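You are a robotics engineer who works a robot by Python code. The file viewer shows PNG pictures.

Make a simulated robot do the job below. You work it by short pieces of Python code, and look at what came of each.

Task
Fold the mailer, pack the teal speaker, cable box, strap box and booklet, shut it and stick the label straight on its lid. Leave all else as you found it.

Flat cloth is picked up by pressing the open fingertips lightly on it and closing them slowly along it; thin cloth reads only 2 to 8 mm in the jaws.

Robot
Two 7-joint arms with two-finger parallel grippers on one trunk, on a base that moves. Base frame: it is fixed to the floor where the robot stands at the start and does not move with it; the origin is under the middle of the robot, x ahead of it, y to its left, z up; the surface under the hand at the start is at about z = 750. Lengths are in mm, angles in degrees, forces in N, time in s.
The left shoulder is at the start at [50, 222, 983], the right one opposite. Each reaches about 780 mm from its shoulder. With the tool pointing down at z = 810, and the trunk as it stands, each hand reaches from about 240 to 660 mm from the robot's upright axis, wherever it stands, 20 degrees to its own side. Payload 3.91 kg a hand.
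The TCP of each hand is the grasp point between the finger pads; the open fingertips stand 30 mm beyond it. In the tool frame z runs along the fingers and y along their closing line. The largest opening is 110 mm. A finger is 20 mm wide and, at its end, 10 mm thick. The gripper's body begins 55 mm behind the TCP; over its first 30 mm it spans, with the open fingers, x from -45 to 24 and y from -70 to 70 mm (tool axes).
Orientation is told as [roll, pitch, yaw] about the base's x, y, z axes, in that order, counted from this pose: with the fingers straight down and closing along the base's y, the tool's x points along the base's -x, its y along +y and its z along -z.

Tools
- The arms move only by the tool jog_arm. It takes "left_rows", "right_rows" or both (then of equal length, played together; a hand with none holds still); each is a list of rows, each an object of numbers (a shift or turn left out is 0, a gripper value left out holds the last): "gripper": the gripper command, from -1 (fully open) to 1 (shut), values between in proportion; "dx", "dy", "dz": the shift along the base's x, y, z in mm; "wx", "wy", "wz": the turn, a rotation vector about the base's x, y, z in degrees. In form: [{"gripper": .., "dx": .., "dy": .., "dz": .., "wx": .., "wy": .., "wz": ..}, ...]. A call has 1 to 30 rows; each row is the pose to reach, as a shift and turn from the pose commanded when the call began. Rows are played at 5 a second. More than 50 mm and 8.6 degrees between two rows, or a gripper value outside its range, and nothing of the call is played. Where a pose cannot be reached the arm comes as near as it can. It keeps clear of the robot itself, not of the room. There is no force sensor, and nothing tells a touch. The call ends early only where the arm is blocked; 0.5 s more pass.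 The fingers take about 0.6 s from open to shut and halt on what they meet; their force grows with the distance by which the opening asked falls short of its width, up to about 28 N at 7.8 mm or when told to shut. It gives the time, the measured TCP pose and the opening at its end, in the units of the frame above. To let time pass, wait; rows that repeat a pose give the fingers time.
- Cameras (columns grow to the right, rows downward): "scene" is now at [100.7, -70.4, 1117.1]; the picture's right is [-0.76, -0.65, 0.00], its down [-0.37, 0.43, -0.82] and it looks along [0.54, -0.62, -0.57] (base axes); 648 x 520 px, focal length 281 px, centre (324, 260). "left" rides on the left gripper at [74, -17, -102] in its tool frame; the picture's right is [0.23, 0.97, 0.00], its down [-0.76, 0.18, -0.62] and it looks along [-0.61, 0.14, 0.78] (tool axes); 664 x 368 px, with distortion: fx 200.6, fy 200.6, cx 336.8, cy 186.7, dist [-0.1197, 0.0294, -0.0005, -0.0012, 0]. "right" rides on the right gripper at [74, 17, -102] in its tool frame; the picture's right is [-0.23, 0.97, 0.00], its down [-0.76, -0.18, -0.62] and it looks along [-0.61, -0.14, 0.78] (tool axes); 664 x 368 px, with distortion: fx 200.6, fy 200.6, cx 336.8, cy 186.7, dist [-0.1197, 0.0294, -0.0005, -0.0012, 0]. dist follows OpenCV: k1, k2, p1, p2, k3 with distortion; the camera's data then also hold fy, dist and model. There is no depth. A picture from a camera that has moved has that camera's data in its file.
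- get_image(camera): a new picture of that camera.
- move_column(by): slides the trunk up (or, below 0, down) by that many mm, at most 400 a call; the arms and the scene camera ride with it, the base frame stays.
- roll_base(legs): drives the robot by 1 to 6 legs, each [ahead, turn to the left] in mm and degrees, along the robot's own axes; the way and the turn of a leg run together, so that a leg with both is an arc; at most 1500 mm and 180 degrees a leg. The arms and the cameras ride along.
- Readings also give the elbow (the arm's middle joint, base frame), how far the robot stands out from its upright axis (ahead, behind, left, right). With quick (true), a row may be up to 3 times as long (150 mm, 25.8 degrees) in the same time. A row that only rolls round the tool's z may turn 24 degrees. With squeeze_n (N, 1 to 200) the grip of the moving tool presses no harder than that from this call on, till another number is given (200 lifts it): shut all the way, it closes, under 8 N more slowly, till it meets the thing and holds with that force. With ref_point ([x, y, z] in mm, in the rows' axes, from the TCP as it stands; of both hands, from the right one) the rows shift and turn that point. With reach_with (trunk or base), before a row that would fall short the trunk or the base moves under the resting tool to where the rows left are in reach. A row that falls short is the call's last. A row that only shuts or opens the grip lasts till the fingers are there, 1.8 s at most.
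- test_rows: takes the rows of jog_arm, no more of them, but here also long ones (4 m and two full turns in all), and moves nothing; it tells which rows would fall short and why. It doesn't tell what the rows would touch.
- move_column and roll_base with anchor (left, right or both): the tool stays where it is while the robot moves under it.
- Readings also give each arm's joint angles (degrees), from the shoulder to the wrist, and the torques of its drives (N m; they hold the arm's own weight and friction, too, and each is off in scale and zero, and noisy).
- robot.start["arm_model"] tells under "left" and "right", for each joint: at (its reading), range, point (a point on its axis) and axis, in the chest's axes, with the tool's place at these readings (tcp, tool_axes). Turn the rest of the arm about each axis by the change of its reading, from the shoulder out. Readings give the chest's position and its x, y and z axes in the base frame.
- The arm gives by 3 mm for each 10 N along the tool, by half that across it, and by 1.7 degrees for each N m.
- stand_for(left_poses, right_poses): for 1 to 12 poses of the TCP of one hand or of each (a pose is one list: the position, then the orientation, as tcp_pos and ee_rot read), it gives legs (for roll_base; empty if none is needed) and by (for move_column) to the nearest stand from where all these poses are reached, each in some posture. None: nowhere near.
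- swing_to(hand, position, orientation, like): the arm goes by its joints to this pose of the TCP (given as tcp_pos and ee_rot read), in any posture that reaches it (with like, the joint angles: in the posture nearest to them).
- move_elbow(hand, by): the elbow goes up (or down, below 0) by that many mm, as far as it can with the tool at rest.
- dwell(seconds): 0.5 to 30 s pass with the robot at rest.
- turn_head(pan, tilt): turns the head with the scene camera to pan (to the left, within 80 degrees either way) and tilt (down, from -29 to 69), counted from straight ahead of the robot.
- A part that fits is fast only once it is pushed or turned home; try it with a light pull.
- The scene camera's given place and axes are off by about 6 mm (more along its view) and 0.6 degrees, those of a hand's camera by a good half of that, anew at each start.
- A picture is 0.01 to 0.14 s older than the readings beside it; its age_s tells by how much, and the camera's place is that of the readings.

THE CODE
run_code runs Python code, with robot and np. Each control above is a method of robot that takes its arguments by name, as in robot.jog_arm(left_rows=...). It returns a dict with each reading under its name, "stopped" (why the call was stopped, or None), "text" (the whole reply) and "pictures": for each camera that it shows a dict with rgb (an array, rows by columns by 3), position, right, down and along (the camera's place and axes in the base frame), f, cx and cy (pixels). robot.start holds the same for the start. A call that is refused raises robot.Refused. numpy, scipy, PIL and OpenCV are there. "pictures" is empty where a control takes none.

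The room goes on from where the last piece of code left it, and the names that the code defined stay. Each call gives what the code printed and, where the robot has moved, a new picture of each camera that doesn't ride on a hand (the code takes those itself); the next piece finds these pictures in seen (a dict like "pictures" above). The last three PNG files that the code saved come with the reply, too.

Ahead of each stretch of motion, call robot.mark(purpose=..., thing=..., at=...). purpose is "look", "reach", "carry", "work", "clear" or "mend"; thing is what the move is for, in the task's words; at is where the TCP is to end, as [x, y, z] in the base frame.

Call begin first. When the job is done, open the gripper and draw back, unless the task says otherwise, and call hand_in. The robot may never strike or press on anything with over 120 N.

Request:
begin()

```text
The code runs in /workdir/runs/start0.
clock: 0.0
left_tcp_pos: [403.1, -7.1, 995.1]
left_ee_rot: [0.0, 0.0, 0.0]
left_gripper_width: 110.1
left_joint angles: [104.6, 8.3, -69.5, 82.4, -77.5, 113.8, -100.7]
left_joint torques: [12.81, 0.03, 5.86, -1.59, 0.14, -0.01, -0.06]
left_elbow: [334.6, 246.2, 1066.9]
right_tcp_pos: [58.6, -570.7, 890.4]
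right_ee_rot: [0.1, 0.1, 0.0]
right_gripper_width: 109.9
right_joint angles: [115.1, 28.9, 73.3, 111.6, 68.3, 85.6, 37.2]
right_joint torques: [5.2, -4.71, -5.88, -1.72, -0.02, 0.05, -0.03]
right_elbow: [276.1, -383.7, 1095.5]
trunk travel left (down, up): [-225.0, 257.0]
robot x, y, heading: [-1.7, 1.3, 0.2]
stands out: [448.0, 293.0, 313.0, 641.0]
chest position: [-0.5, 0.1, 983.4]
chest axes: [[1.0, 0.0, 0.0], [0.0, 1.0, 0.0], [0.0, 0.0, 1.0]]
head pan, tilt: [-49.2, 34.9]
at 0 s; pictures: scene
```

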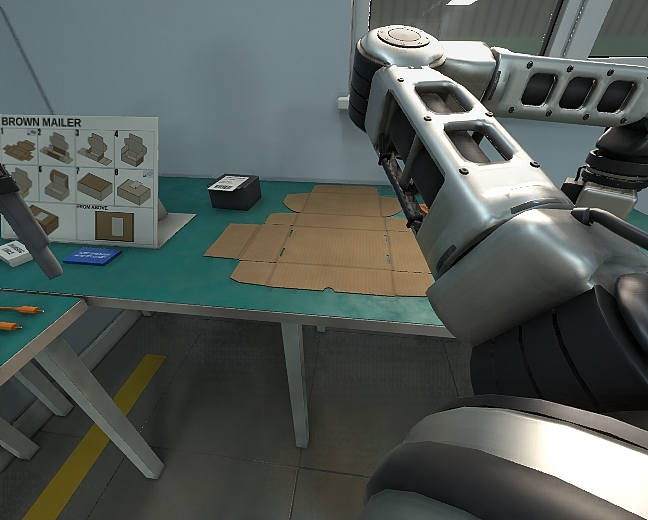

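```python
import numpy as np, cv2, json
from PIL import Image
print({k:(v if k not in('pictures',) else list(v.keys())) for k,v in robot.start.items()})
for c in ['scene','left','right']:
    r=robot.get_image(camera=c)
    p=r['pictures'][c]
    print(c,{k:v for k,v in p.items() if k!='rgb'})
    Image.fromarray(p['rgb']).resize((p['rgb'].shape[1]*2,p['rgb'].shape[0]*2),Image.LANCZOS).save(c+'.png')
print([m for m in dir(robot) if not m.startswith('_')])
```

```text
{'stopped': None, 'text': 'clock: 0.0\nleft_tcp_pos: [403.1, -7.1, 995.1]\nleft_ee_rot: [0.0, 0.0, 0.0]\nleft_gripper_width: 110.1\nleft_joint angles: [104.6, 8.3, -69.5, 82.4, -77.5, 113.8, -100.7]\nleft_joint torques: [12.81, 0.03, 5.86, -1.59, 0.14, -0.01, -0.06]\nleft_elbow: [334.6, 246.2, 1066.9]\nright_tcp_pos: [58.6, -570.7, 890.4]\nright_ee_rot: [0.1, 0.1, 0.0]\nright_gripper_width: 109.9\nright_joint angles: [115.1, 28.9, 73.3, 111.6, 68.3, 85.6, 37.2]\nright_joint torques: [5.2, -4.71, -5.88, -1.72, -0.02, 0.05, -0.03]\nright_elbow: [276.1, -383.7, 1095.5]\ntrunk travel left (down, up): [-225.0, 257.0]\nrobot x, y, heading: [-1.7, 1.3, 0.2]\nstands out: [448.0, 293.0, 313.0, 641.0]\nchest position: [-0.5, 0.1, 983.4]\nchest axes: [[1.0, 0.0, 0.0], [0.0, 1.0, 0.0], [0.0, 0.0, 1.0]]\nhead pan, tilt: [-49.2, 34.9]', 'clock': 0.0, 'left_tcp_pos': [403.1, -7.1, 995.1], 'left_ee_rot': [0.0, 0.0, 0.0], 'left_gripper_width': 110.1, 'left_joint angles': [104.6, 8.3, -69.5, 82.4, -77.5, 113.8, -100.7], 'left_joint torques': [12.81, 0.03, 5.86, -1.59, 0.14, -0.01, -0.06], 'left_elbow': [334.6, 246.2, 1066.9], 'right_tcp_pos': [58.6, -570.7, 890.4], 'right_ee_rot': [0.1, 0.1, 0.0], 'right_gripper_width': 109.9, 'right_joint angles': [115.1, 28.9, 73.3, 111.6, 68.3, 85.6, 37.2], 'right_joint torques': [5.2, -4.71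, -5.88, -1.72, -0.02, 0.05, -0.03], 'right_elbow': [276.1, -383.7, 1095.5], 'trunk travel left (down, up)': [-225.0, 257.0], 'robot x, y, heading': [-1.7, 1.3, 0.2], 'stands out': [448.0, 293.0, 313.0, 641.0], 'chest position': [-0.5, 0.1, 983.4], 'chest axes': [[1.0, 0.0, 0.0], [0.0, 1.0, 0.0], [0.0, 0.0, 1.0]], 'head pan, tilt': [-49.2, 34.9], 'pictures': ['scene', 'right', 'left'], 'arm_model': {'left': {'at': [104.64, 8.32, -69.48, 82.36, -77.51, 113.8, -100.67], 'range': [[-66.0, 170.0], [-23.0, 147.0], [-147.0, 147.0], [2.0, 144.0], [-164.0, 164.0], [-115.0, 115.0], [-172.0, 172.0]], 'point': [[50.0, 157.8, 0.0], [50.0, 222.2, 0.0], [135.5, 235.2, 22.3], [335.8, 246.8, 81.9], [370.2, 169.2, 123.0], [403.4, -6.9, 202.0], [403.4, -6.9, 147.0]], 'axis': [[0.0, -1.0, 0.0], [-0.2528, 0.0, 0.9675], [-0.9573, -0.1447, -0.2501], [0.2859, -0.3468, -0.8933], [-0.1694, 0.8992, -0.4033], [0.9827, 0.1853, 0.0004], [-0.0003, -0.0002, 1.0]], 'slides': [False, False, False, False, False, False, False], 'tcp': [403.5, -6.8, 12.0], 'tool_axes': [[-1.0, -0.0002, -0.0003], [-0.0002, 1.0, 0.0002], [0.0003, 0.0002, -1.0]]}, 'right': {'at': [115.12, 28.86, 73.3, 111.57, 68.26, 85.57, 37.19], 'range': [[-66.0, 170.0], [-23.0, 147.0], [-147.0, 147.0], [2.0, 144.0], [-164.0, 164.0], [-115.0, 115.0], [-172.0, 172.0]], 'point': [[50.0, -157.8, 0.0], [50.0, -222.2, 0.0], [120.8, -265.3, 33.2], [275.2, -382.6, 111.9], [212.8, -453.3, 112.2], [57.2, -571.4, 97.1], [57.2, -571.4, 42.1]], 'axis': [[0.0, -1.0, 0.0], [0.4245, 0.0, -0.9054], [0.793, -0.4826, 0.3718], [0.2811, -0.2517, -0.9261], [-0.7942, -0.6027, -0.0773], [0.6045, -0.7966, 0.0], [0.0, 0.0, -1.0]], 'slides': [False, False, False, False, False, False, False], 'tcp': [57.2, -571.4, -92.9], 'tool_axes': [[-1.0, 0.0, 0.0], [0.0, 1.0, 0.0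], [0.0, 0.0, -1.0]]}}}
scene {'position': array([ 100.7,  -70.4, 1117.1]), 'right': array([-0.7572, -0.6531,  0.    ]), 'down': array([-0.3738,  0.4334, -0.82  ]), 'along': array([ 0.5356, -0.6209, -0.5724]), 'f': 280.8, 'cx': 324.0, 'cy': 260.0, 'age_s': 0.097}
left {'position': array([ 327.9,  -25.1, 1095.2]), 'right': array([-0.229 ,  0.9734,  0.0029]), 'down': array([0.7619, 0.1773, 0.623 ]), 'along': array([ 0.6059,  0.1449, -0.7822]), 'f': 200.6, 'cx': 336.8, 'cy': 186.7, 'fy': 200.6, 'dist': array([-0.1197,  0.0294, -0.0005, -0.0012,  0.    ]), 'model': 'radial', 'age_s': 0.069}
right {'position': array([ -16.2, -555.9,  990.7]), 'right': array([ 0.2282,  0.9737, -0.0013]), 'down': array([ 0.7626, -0.1779,  0.622 ]), 'along': array([ 0.6053, -0.1428, -0.7831]), 'f': 200.6, 'cx': 336.8, 'cy': 186.7, 'fy': 200.6, 'dist': array([-0.1197,  0.0294, -0.0005, -0.0012,  0.    ]), 'model': 'radial', 'age_s': 0.088}
['Refused', 'start']
at 0 s; pictures: scene.png, left.png, right.png
```

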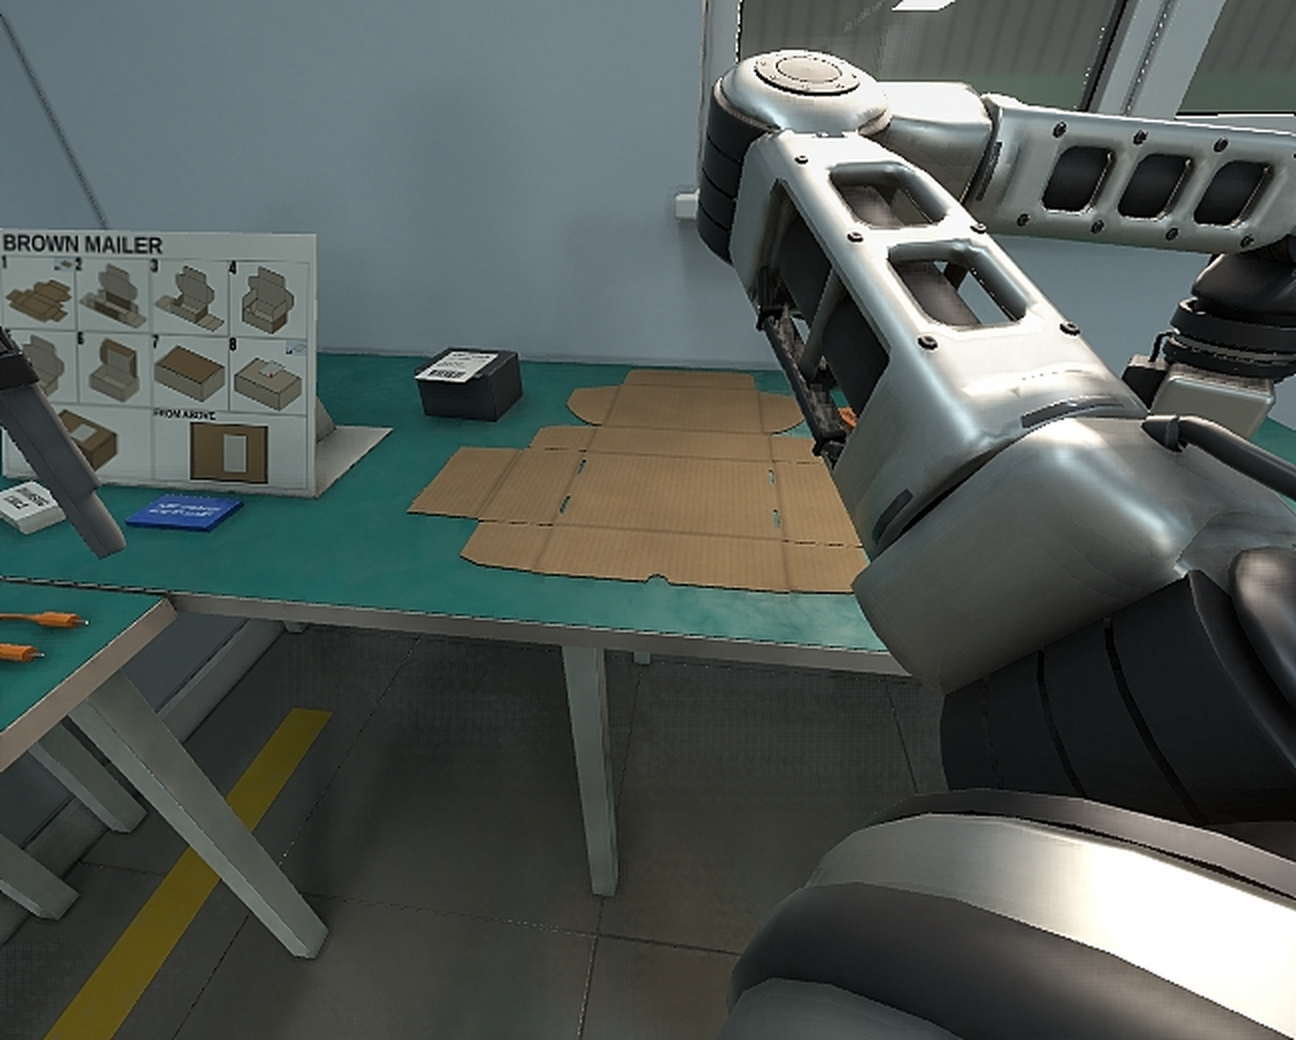

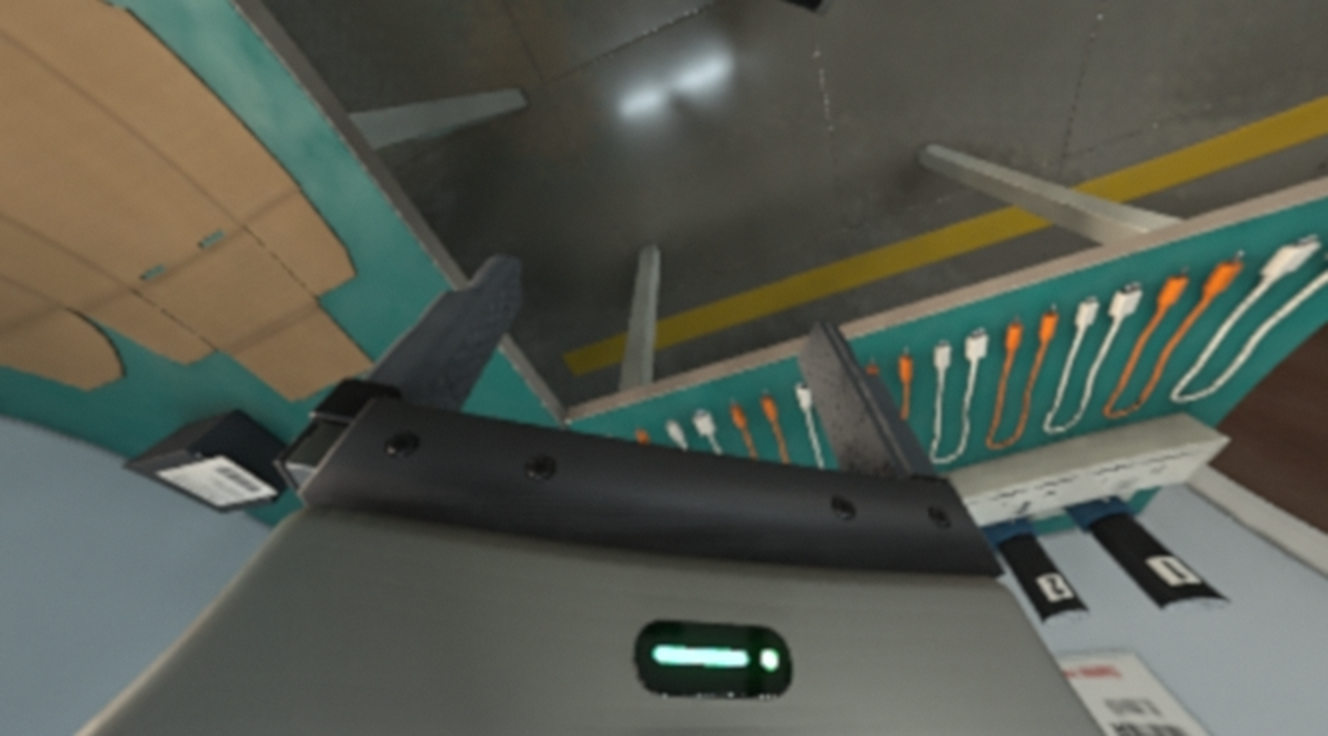

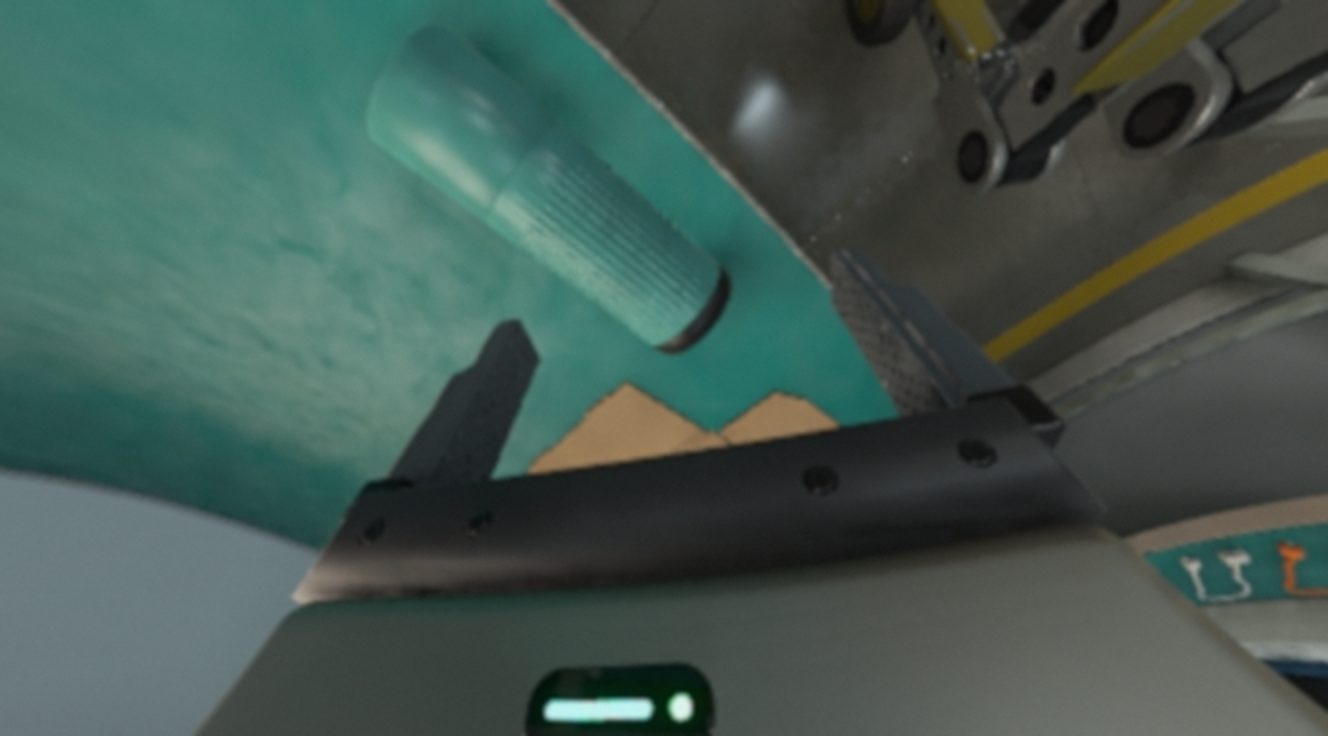

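```python
def save(img,name,scale=2,box=None,rot=False):
    im=Image.fromarray(img)
    if box: im=im.crop(box)
    im=im.resize((int(im.width*scale),int(im.height*scale)),Image.LANCZOS)
    if rot: im=im.rotate(180)
    im.save(name)
def ray(p,u,v):
    if 'dist' in p and p['dist'] is not None:
        K=np.array([[p['f'],0,p['cx']],[0,p['fy'],p['cy']],[0,0,1]])
        n=cv2.undistortPointsIter(np.array([[[u,v]]],float),K,np.array(p['dist'],float),None,None,(cv2.TERM_CRITERIA_COUNT|cv2.TERM_CRITERIA_EPS,100,1e-9))[0,0]
    else:
        n=np.array([(u-p['cx'])/p['f'],(v-p['cy'])/p['f']])
    d=n[0]*np.array(p['right'])+n[1]*np.array(p['down'])+np.array(p['along'])
    return np.array(p['position'],float),d/np.linalg.norm(d)
def onz(p,u,v,z=750):
    o,d=ray(p,u,v); t=(z-o[2])/d[2]; return o+t*d
def proj(p,X):
    X=np.atleast_2d(np.array(X,float))-np.array(p['position'])
    x=X@np.array(p['right']);y=X@np.array(p['down']);z=X@np.array(p['along'])
    a=x/z;b=y/z
    if 'dist' in p and p['dist'] is not None:
        k1,k2,p1,p2,k3=p['dist'];r2=a*a+b*b
        s=1+k1*r2+k2*r2*r2+k3*r2**3
        a,b=a*s+2*p1*a*b+p2*(r2+2*a*a), b*s+p1*(r2+2*b*b)+2*p2*a*b
    return np.stack([p['cx']+p['f']*a,p['cy']+p['f']*b],1)
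def pic(c):
    return robot.get_image(camera=c)['pictures'][c]
S0=pic('scene');L0=pic('left');R0=pic('right')
save(S0['rgb'],'a.png',7,(0,105,200,275))
save(S0['rgb'],'b.png',5,(190,165,450,310))
for n,(u,v) in dict(edgeL=(88,297),edgeR=(450,330),notch=(328,289),slot1=(291,233),slot2=(283,252),slot3=(386,239),slot4=(388,259),top1=(315,185),top2=(377,187),wingL=(204,256),wingL2=(231,224),book=(92,256),cardR=(158,248),t2edge=(0,375),label=(232,205),back1=(160,177),back2=(380,184)).items():
    print(n,onz(S0,u,v).round(0))
for n,(u,v) in dict(t1=(210,40),t2=(345,160)).items(): print(n,onz(R0,u,v,770).round())
```

```text
edgeL [706. -78. 750.]
edgeR [ 149. -451.  750.]
notch [ 372. -397.  750.]
slot1 [ 592. -506.  750.]
slot2 [ 540. -430.  750.]
slot3 [ 385. -643.  750.]
slot4 [ 336. -568.  750.]
top1 [ 786. -814.  750.]
top2 [ 601. -946.  750.]
wingL [ 667. -298.  750.]
wingL2 [ 756. -432.  750.]
book [ 864. -128.  750.]
cardR [ 783. -243.  750.]
t2edge [608.  55. 750.]
label [ 865. -509.  750.]
back1 [1311. -479.  750.]
back2 [ 610. -980.  750.]
t1 [ -45. -672.  770.]
t2 [ 115. -576.  770.]
at 0 s; pictures: a.png, b.png
```

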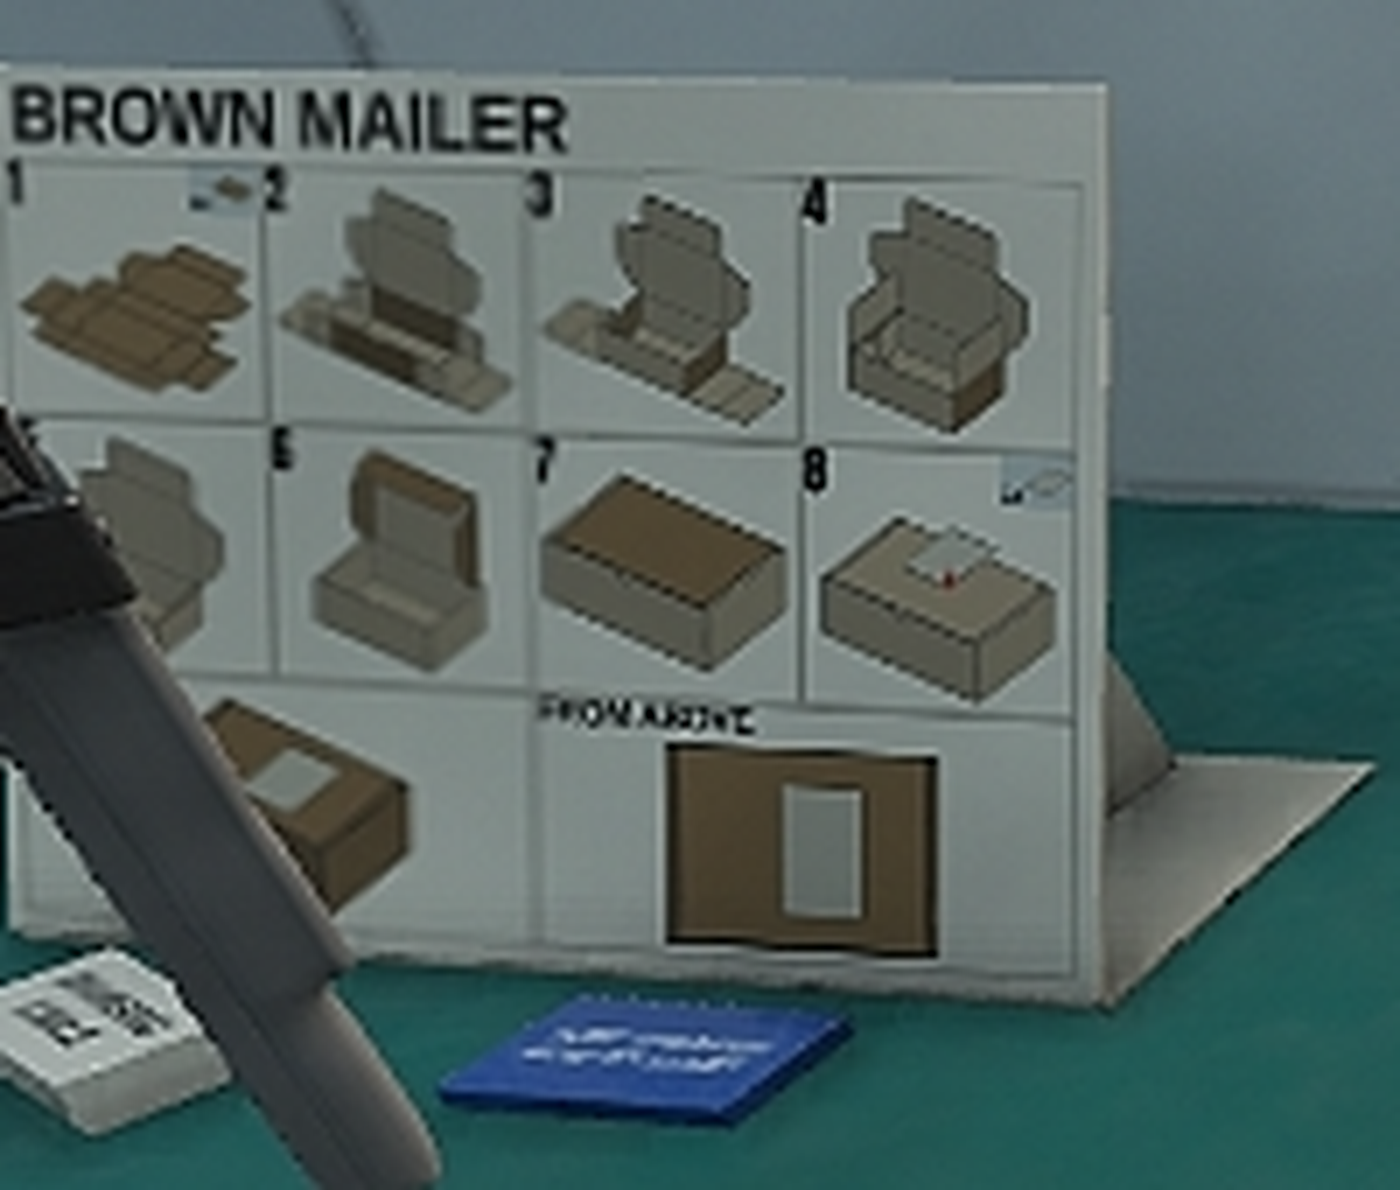

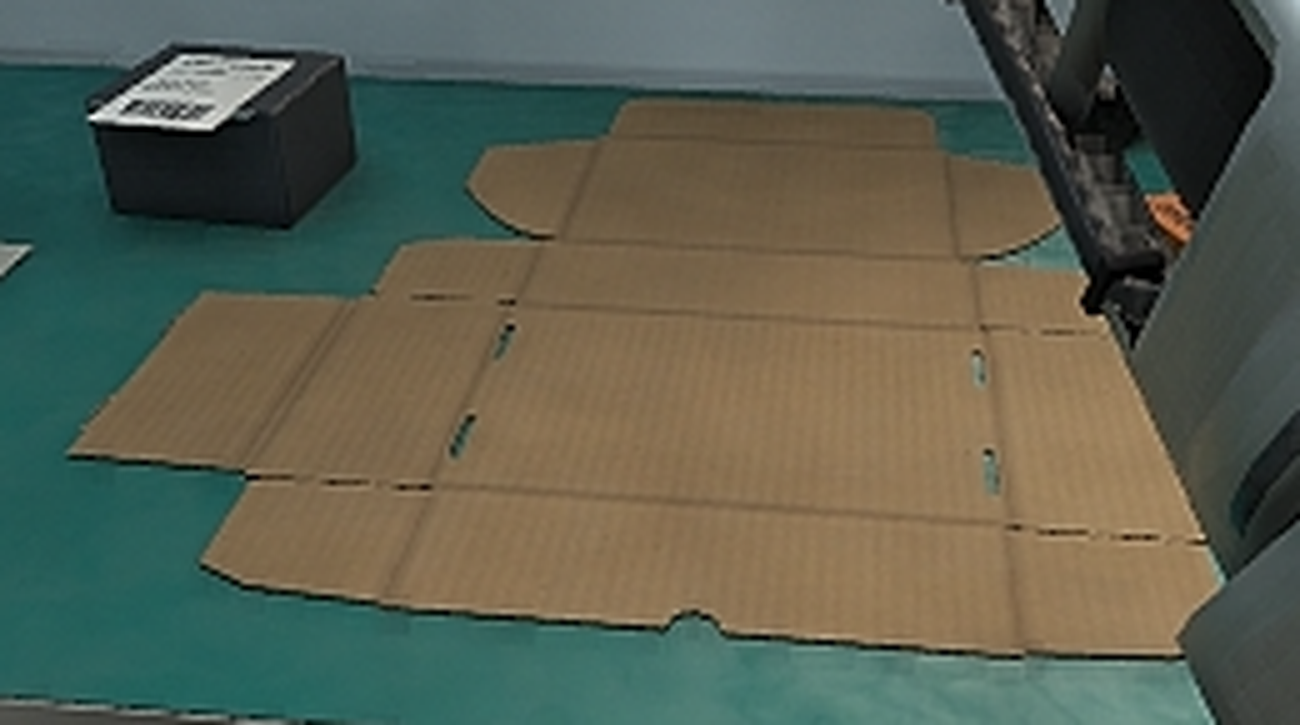

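```python
robot.mark(purpose="look",thing="items on the tables",at=[403,-7,995])
r=robot.turn_head(pan=-10,tilt=30)
S1=pic('scene')
save(S1['rgb'],'a.png',2)
```

```text
at 1 s; pictures: scene, a.png
```

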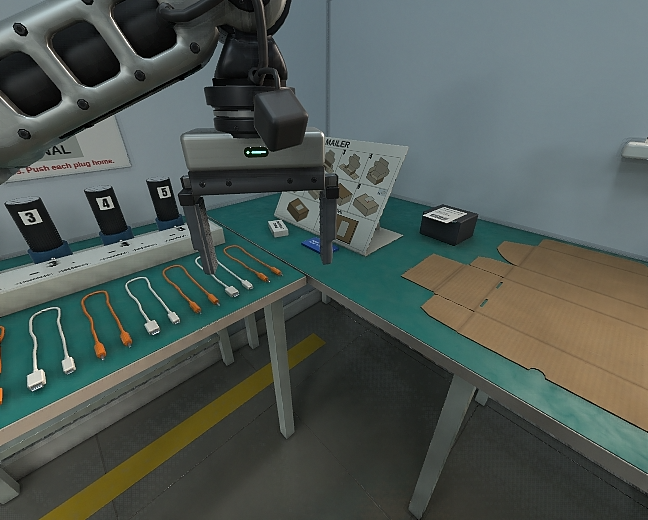

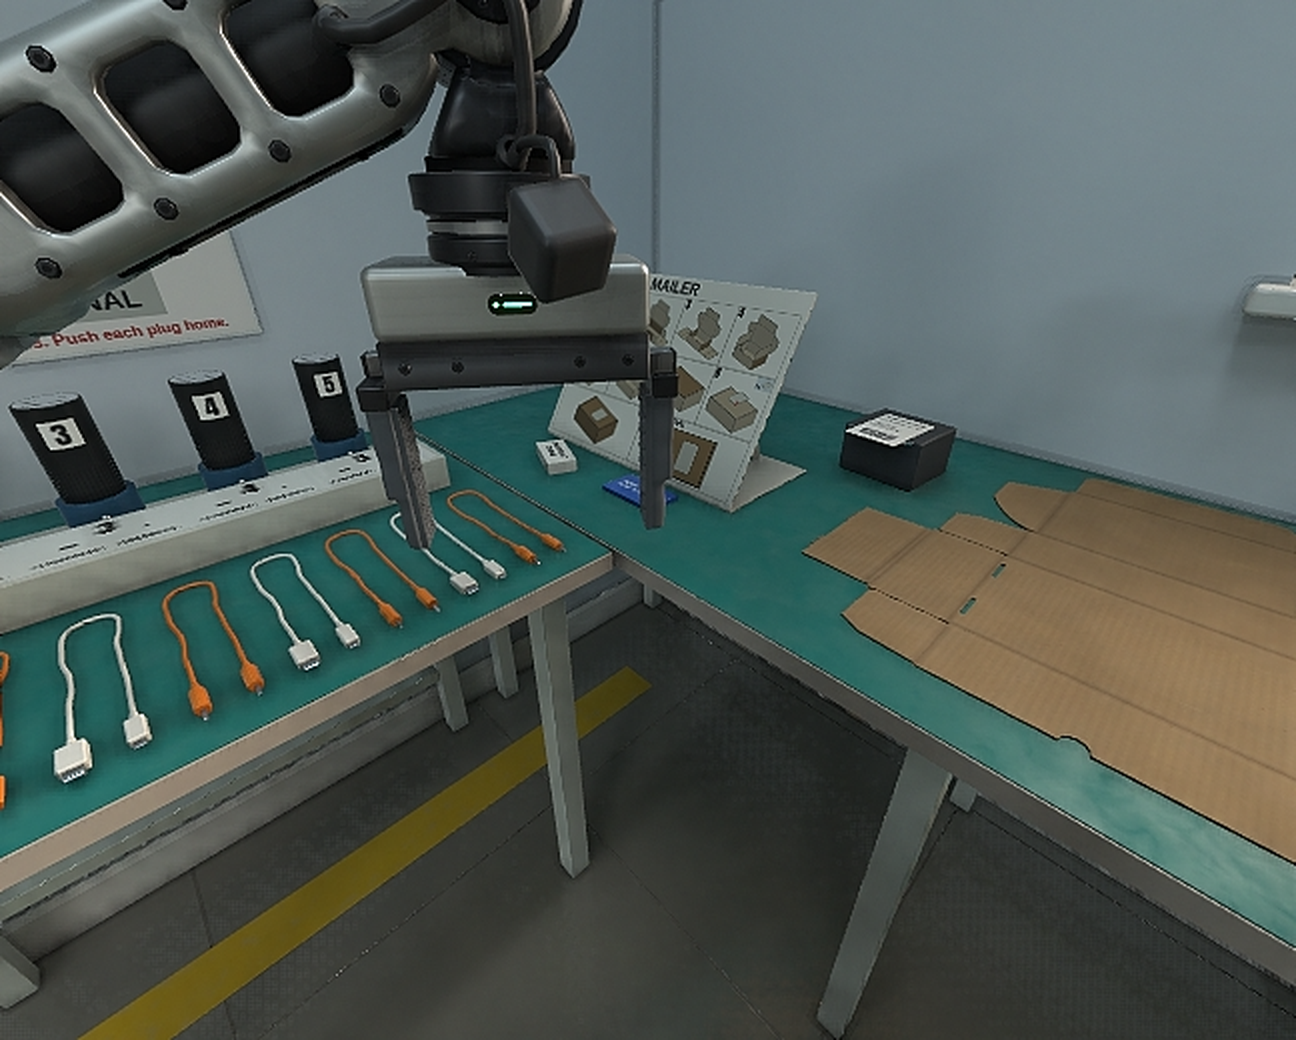

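```python
e1=onz(S0,88,297);e2=onz(S0,450,330); e3=onz(S1,310,278); e4=onz(S1,647,474)
print(e1,e2,e3,e4)
a=np.radians(-56.2); n=np.array([np.cos(a),np.sin(a),0]); t=np.array([-n[1],n[0],0])
def T(X): return np.array([X@n,X@t,X[2]]).round(0)
for nm,X in dict(e1=e1,e2=e2,e3=e3,e4=e4,legA=onz(S0,301,445,0),legA2=onz(S1,416,516,0),legB=onz(S1,287,436,0),legB0=onz(S0,155,476,0),legC=onz(S1,482,403,0),t2edge=onz(S1,0,430),
   white=onz(S1,278,228,770),book=onz(S0,92,256,755),cardR=onz(S0,158,248),cardL=onz(S1,274,214),label=onz(S0,228,183,810),orange=onz(S0,424,209,770),sp1=onz(R0,210,40,775),sp2=onz(R0,345,160,775),wall=onz(S0,380,184)).items(): print(nm,T(X))
save(S1['rgb'],'a.png',8,(250,130,420,270))
save(S0['rgb'],'b.png',10,(380,170,460,240))
print(robot.start['arm_model'])
```

```text
[706.41444667 -78.4335124  750.        ] [ 149.20790798 -451.25199212  750.        ] [694.63188584 -81.55869395 750.        ] [ 223.82187535 -410.36794842  750.        ]
e1 [458. 543. 750.]
e2 [ 458. -127.  750.]
e3 [454. 532. 750.]
e4 [466. -42. 750.]
legA [546. 180.   0.]
legA2 [543. 162.   0.]
legB [399. 631.   0.]
legB0 [397. 642.   0.]
legC [1080.  164.    0.]
t2edge [-74. 544. 750.]
white [550. 792. 770.]
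book [581. 639. 755.]
cardR [638. 515. 750.]
cardL [642. 948. 750.]
label [935. 449. 810.]
orange [ 902. -153.  770.]
sp1 [ 532. -410.  775.]
sp2 [ 540. -228.  775.]
wall [1154.  -39.  750.]
{'left': {'at': [104.64, 8.32, -69.48, 82.36, -77.51, 113.8, -100.67], 'range': [[-66.0, 170.0], [-23.0, 147.0], [-147.0, 147.0], [2.0, 144.0], [-164.0, 164.0], [-115.0, 115.0], [-172.0, 172.0]], 'point': [[50.0, 157.8, 0.0], [50.0, 222.2, 0.0], [135.5, 235.2, 22.3], [335.8, 246.8, 81.9], [370.2, 169.2, 123.0], [403.4, -6.9, 202.0], [403.4, -6.9, 147.0]], 'axis': [[0.0, -1.0, 0.0], [-0.2528, 0.0, 0.9675], [-0.9573, -0.1447, -0.2501], [0.2859, -0.3468, -0.8933], [-0.1694, 0.8992, -0.4033], [0.9827, 0.1853, 0.0004], [-0.0003, -0.0002, 1.0]], 'slides': [False, False, False, False, False, False, False], 'tcp': [403.5, -6.8, 12.0], 'tool_axes': [[-1.0, -0.0002, -0.0003], [-0.0002, 1.0, 0.0002], [0.0003, 0.0002, -1.0]]}, 'right': {'at': [115.12, 28.86, 73.3, 111.57, 68.26, 85.57, 37.19], 'range': [[-66.0, 170.0], [-23.0, 147.0], [-147.0, 147.0], [2.0, 144.0], [-164.0, 164.0], [-115.0, 115.0], [-172.0, 172.0]], 'point': [[50.0, -157.8, 0.0], [50.0, -222.2, 0.0], [120.8, -265.3, 33.2], [275.2, -382.6, 111.9], [212.8, -453.3, 112.2], [57.2, -571.4, 97.1], [57.2, -571.4, 42.1]], 'axis': [[0.0, -1.0, 0.0], [0.4245, 0.0, -0.9054], [0.793, -0.4826, 0.3718], [0.2811, -0.2517, -0.9261], [-0.7942, -0.6027, -0.0773], [0.6045, -0.7966, 0.0], [0.0, 0.0, -1.0]], 'slides': [False, False, False, False, False, False, False], 'tcp': [57.2, -571.4, -92.9], 'tool_axes': [[-1.0, 0.0, 0.0], [0.0, 1.0, 0.0], [0.0, 0.0, -1.0]]}}
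at 1 s; pictures: a.png, b.png
```

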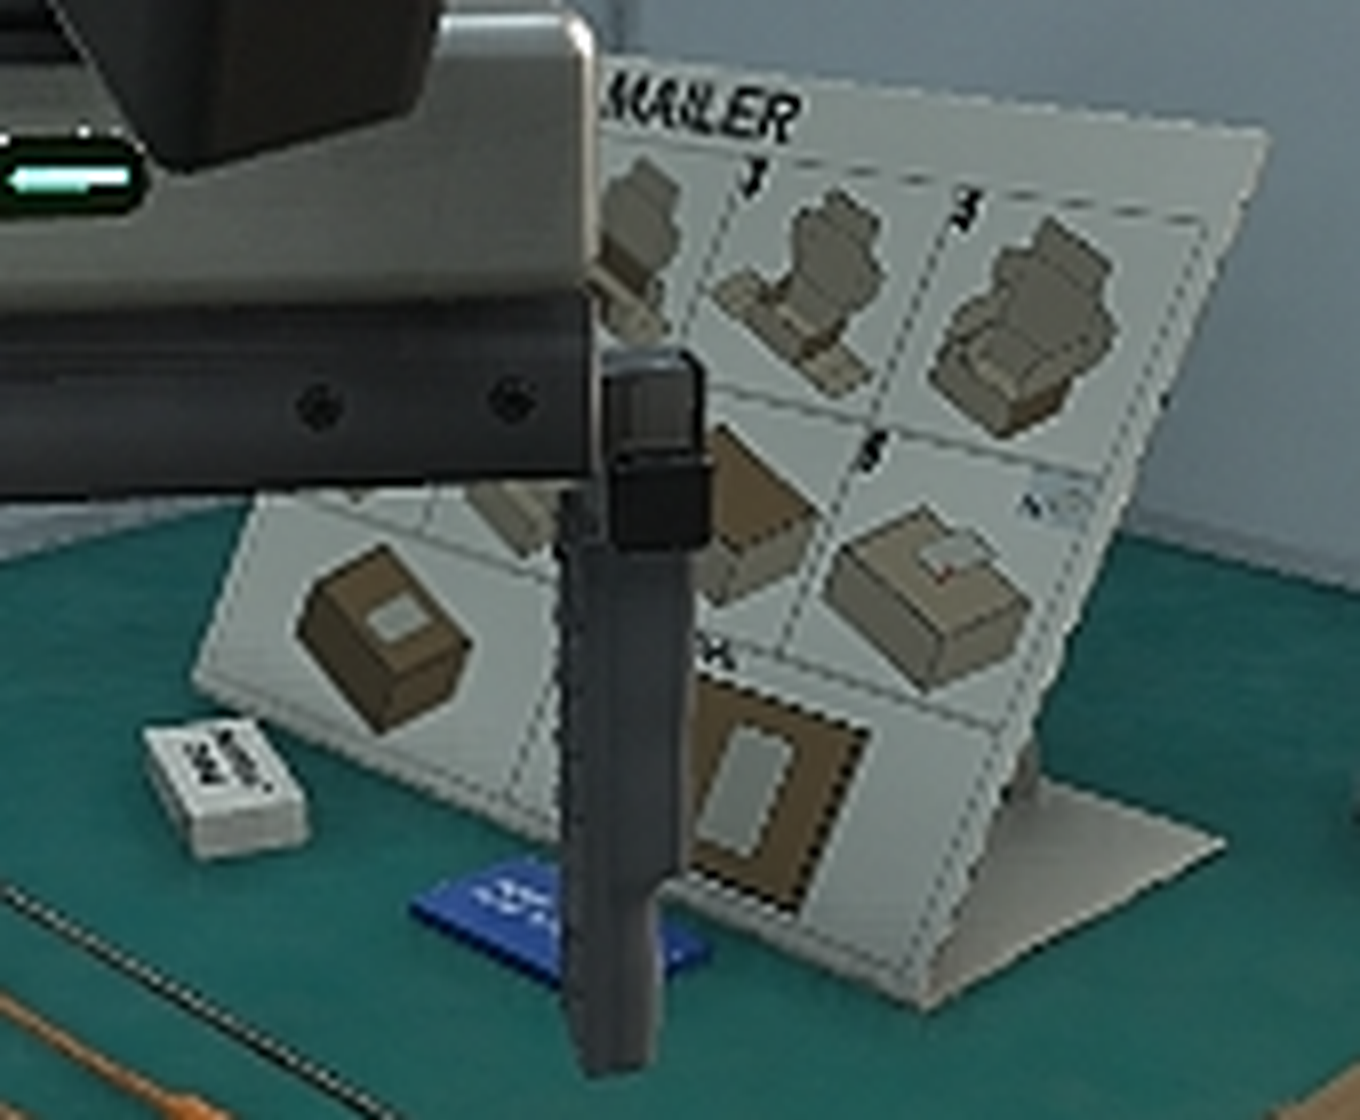

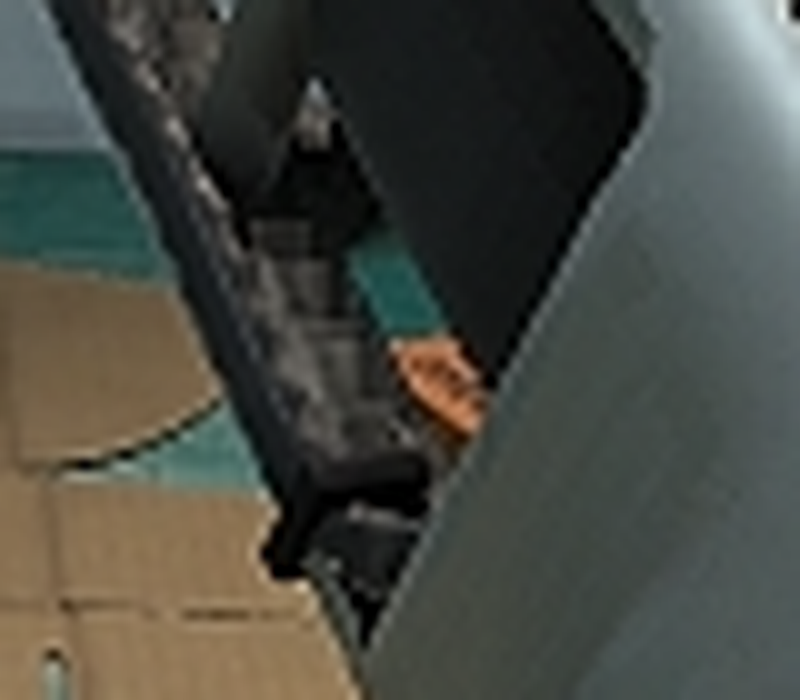

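```python
for nm,(u,v,z) in dict(w1=(580,57,80),w2=(487,78,40),w3=(440,8,60),w2b=(490,95,0),w1b=(575,77,0)).items(): print(nm,onz(R0,u,v,z).round())
save(R0['rgb'],'b.png',5,(400,0,664,130))
robot.mark(purpose="look",thing="base and table leg",at=[403,-7,995])
r=robot.turn_head(pan=-25,tilt=69)
S2=pic('scene')
save(S2['rgb'],'a.png',2)
print({k:v for k,v in S2.items() if k!='rgb'})
```

```text
w1 [249. 421.  80.]
w2 [262.  77.  40.]
w3 [ -32. -160.   60.]
w2b [359. 135.   0.]
w1b [356. 534.   0.]
{'position': array([  92.6,  -24.4, 1071.2]), 'right': array([-0.4212, -0.907 ,  0.    ]), 'down': array([-0.8456,  0.3928, -0.3614]), 'along': array([ 0.3278, -0.1523, -0.9324]), 'f': 280.8, 'cx': 324.0, 'cy': 260.0, 'age_s': 0.093}
at 3 s; pictures: scene, b.png, a.png
```

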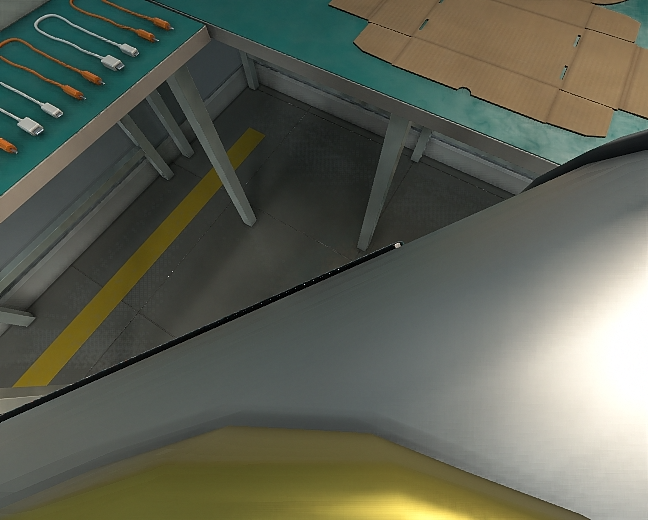

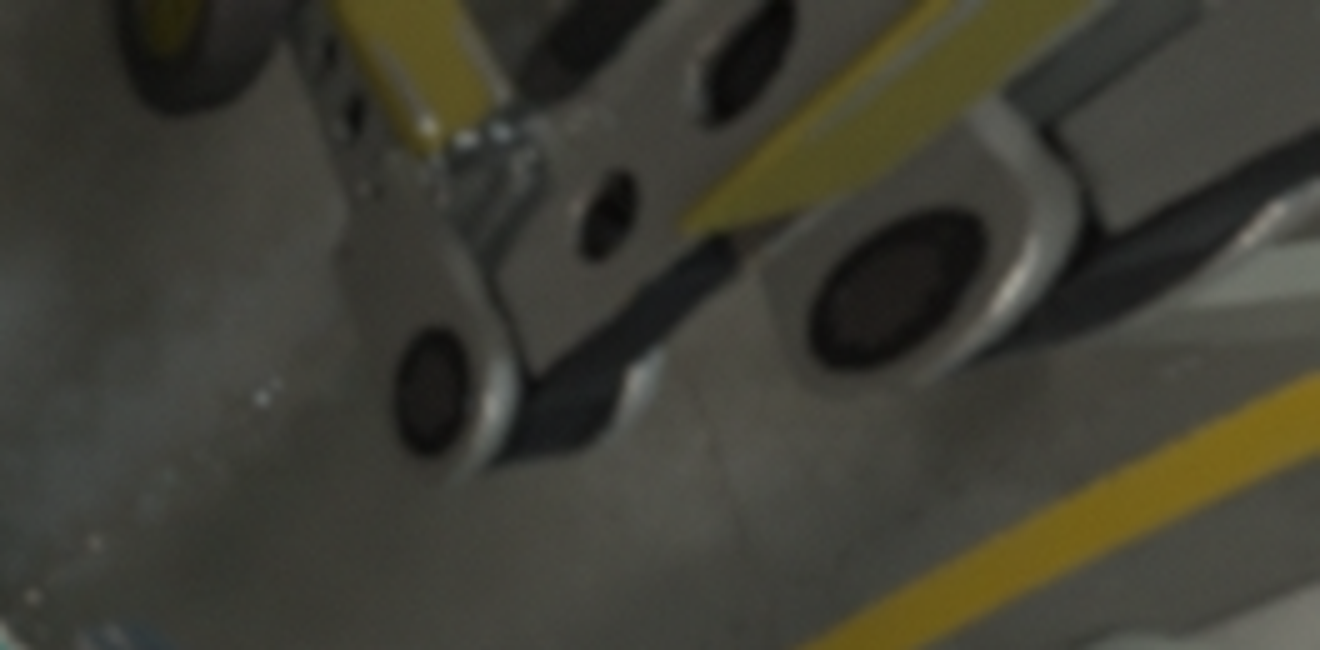

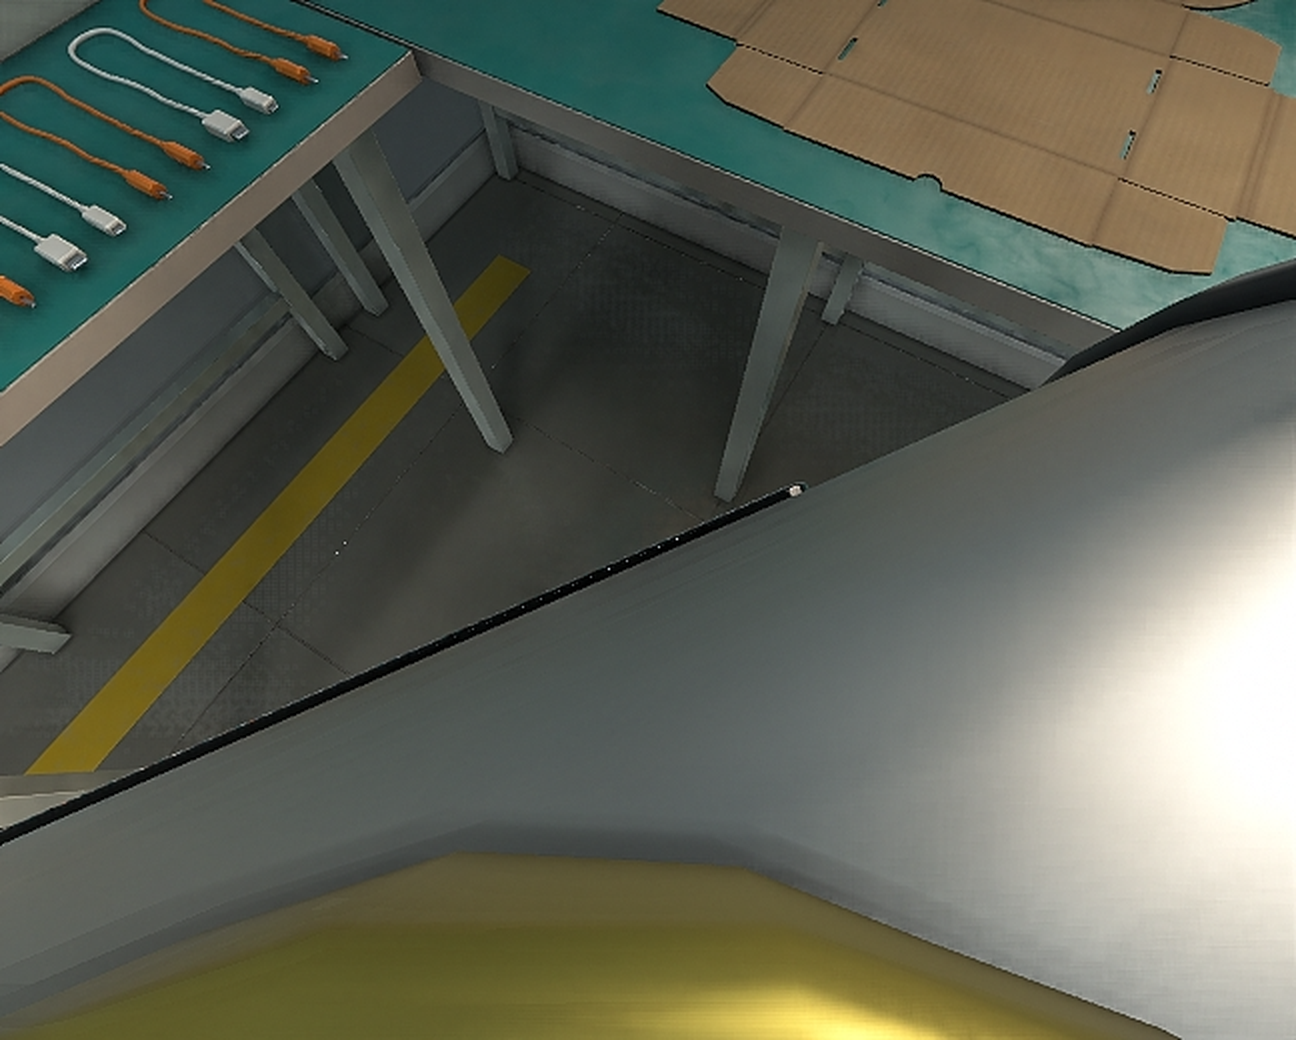

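```python
robot.mark(purpose="reach",thing="mailer",at=[430,-450,995])
r=robot.roll_base(legs=[[235,-56.2]],anchor="right")
print(r['text'])
r=robot.turn_head(pan=0,tilt=42)
S3=pic('scene'); save(S3['rgb'],'a.png',2)
```

```text
clock: 9.9
left_tcp_pos: [450.5, -355.9, 993.6]
left_ee_rot: [0.3, 0.1, -44.3]
left_gripper_width: 110.1
left_joint angles: [104.7, 8.2, -69.5, 82.2, -77.5, 114.0, -100.6]
left_joint torques: [12.62, -0.07, 5.68, -1.83, 0.13, 0.02, -0.04]
left_elbow: [579.7, -128.4, 1066.1]
right_tcp_pos: [54.1, -572.7, 890.6]
right_ee_rot: [-0.2, 0.1, -0.4]
right_gripper_width: 109.9
right_joint angles: [108.5, -17.1, 85.4, 120.7, 69.6, 89.3, 31.8]
right_joint torques: [9.95, -1.27, -5.64, -1.72, 0.01, 0.09, 0.0]
right_elbow: [294.9, -404.2, 1078.4]
trunk travel left (down, up): [-224.0, 258.0]
robot x, y, heading: [168.1, -69.2, -44.6]
stands out: [448.0, 293.0, 312.0, 498.0]
chest position: [167.5, -68.2, 982.3]
chest axes: [[0.7134, -0.7008, 0.0], [0.7008, 0.7134, 0.0], [0.0, 0.0, 1.0]]
head pan, tilt: [-24.9, 68.8]
cut short: leg 1
at 11 s; pictures: scene, a.png
```

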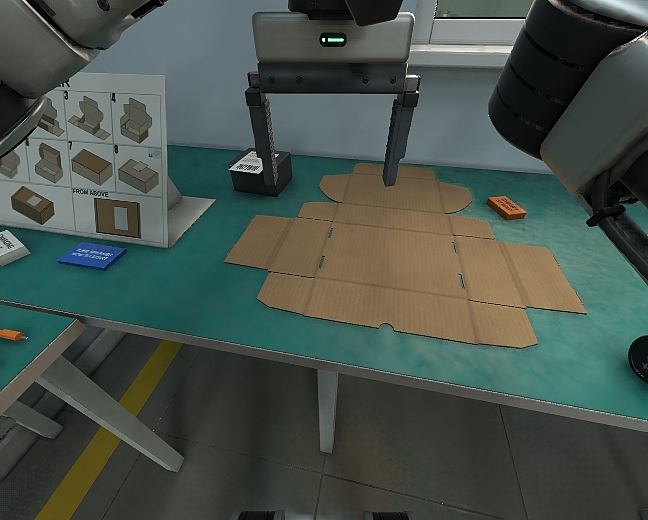

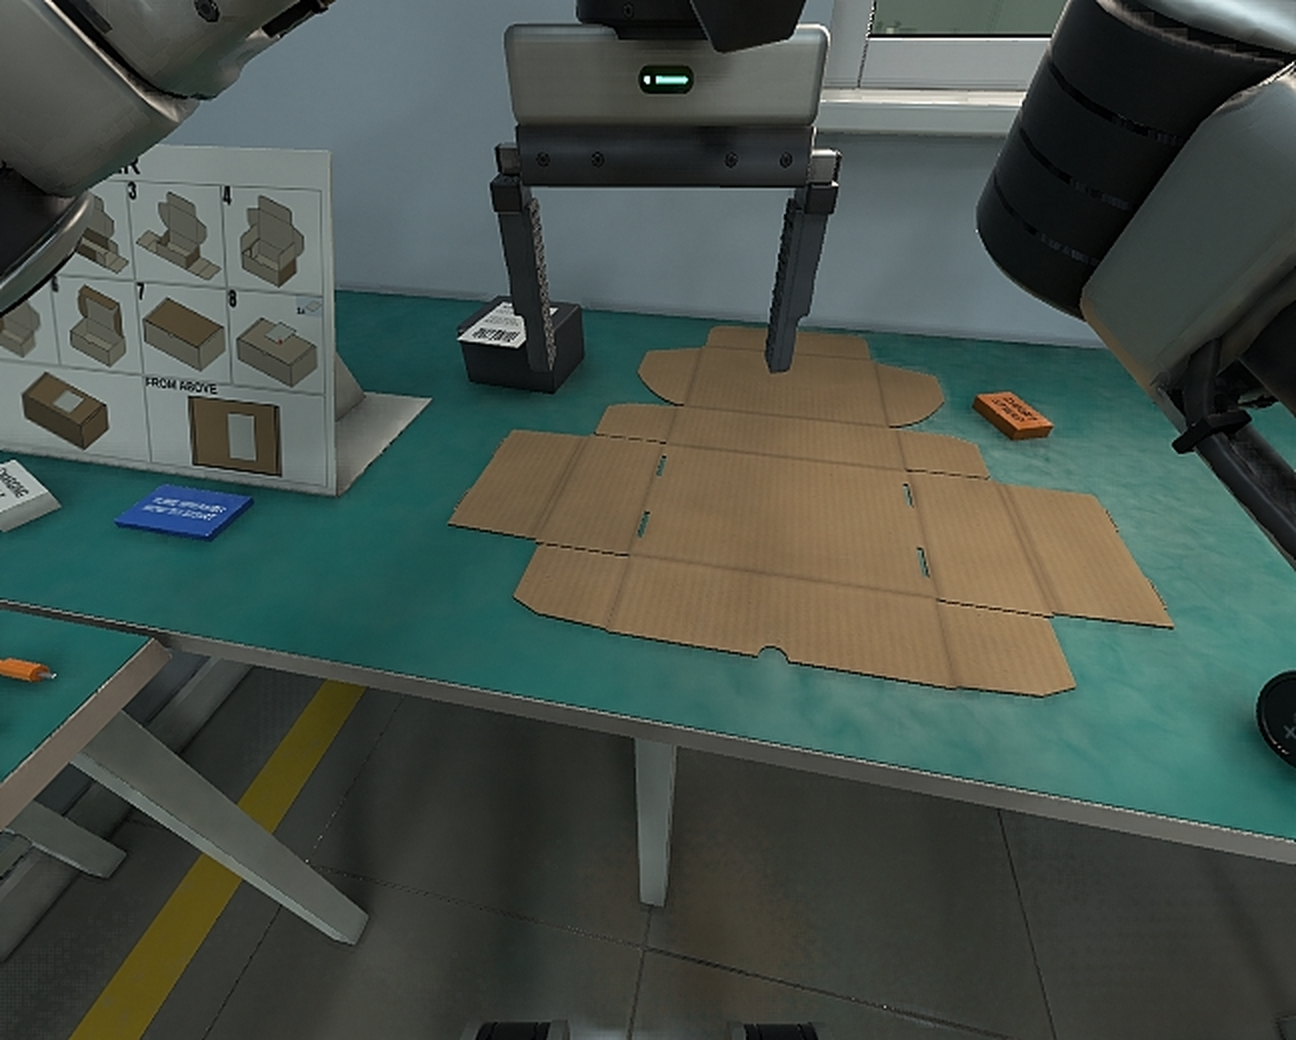

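```python
for nm,X in dict(e1=onz(S3,84,316),e2=onz(S3,647,421),leg=onz(S3,326,453,0),legtop=onz(S3,327,371,720)).items(): print(nm,T(X))
r=robot.roll_base(legs=[[45,-11.6]])
print(r['text'])
S4=pic('scene'); save(S4['rgb'],'a.png',2)
save(S4['rgb'],'b.png',4,(150,150,540,360))
```

```text
e1 [460. 544. 750.]
e2 [ 465. -214.  750.]
leg [537. 174.   0.]
legtop [464. 162. 720.]
clock: 12.6
left_tcp_pos: [412.5, -442.4, 995.6]
left_ee_rot: [0.2, -0.1, -56.1]
left_gripper_width: 110.1
left_joint angles: [104.8, 8.0, -69.5, 82.1, -77.5, 114.0, -100.6]
left_joint torques: [12.54, 0.32, 5.92, -1.65, 0.09, -0.05, -0.05]
left_elbow: [586.9, -244.1, 1064.4]
right_tcp_pos: [-16.0, -572.7, 890.5]
right_ee_rot: [-0.2, 0.2, -12.3]
right_gripper_width: 109.9
right_joint angles: [108.5, -17.0, 85.4, 120.6, 69.7, 89.3, 31.9]
right_joint torques: [10.07, -1.49, -5.64, -1.79, -0.03, 0.06, 0.0]
right_elbow: [246.3, -457.8, 1075.9]
trunk travel left (down, up): [-224.0, 258.0]
robot x, y, heading: [196.7, -105.4, -56.2]
stands out: [448.0, 293.0, 311.0, 498.0]
chest position: [196.8, -102.5, 982.6]
chest axes: [[0.5559, -0.8312, -0.0002], [0.8312, 0.5559, 0.0001], [0.0, -0.0002, 1.0]]
head pan, tilt: [0.0, 42.0]
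at 13 s; pictures: scene, a.png, b.png
```

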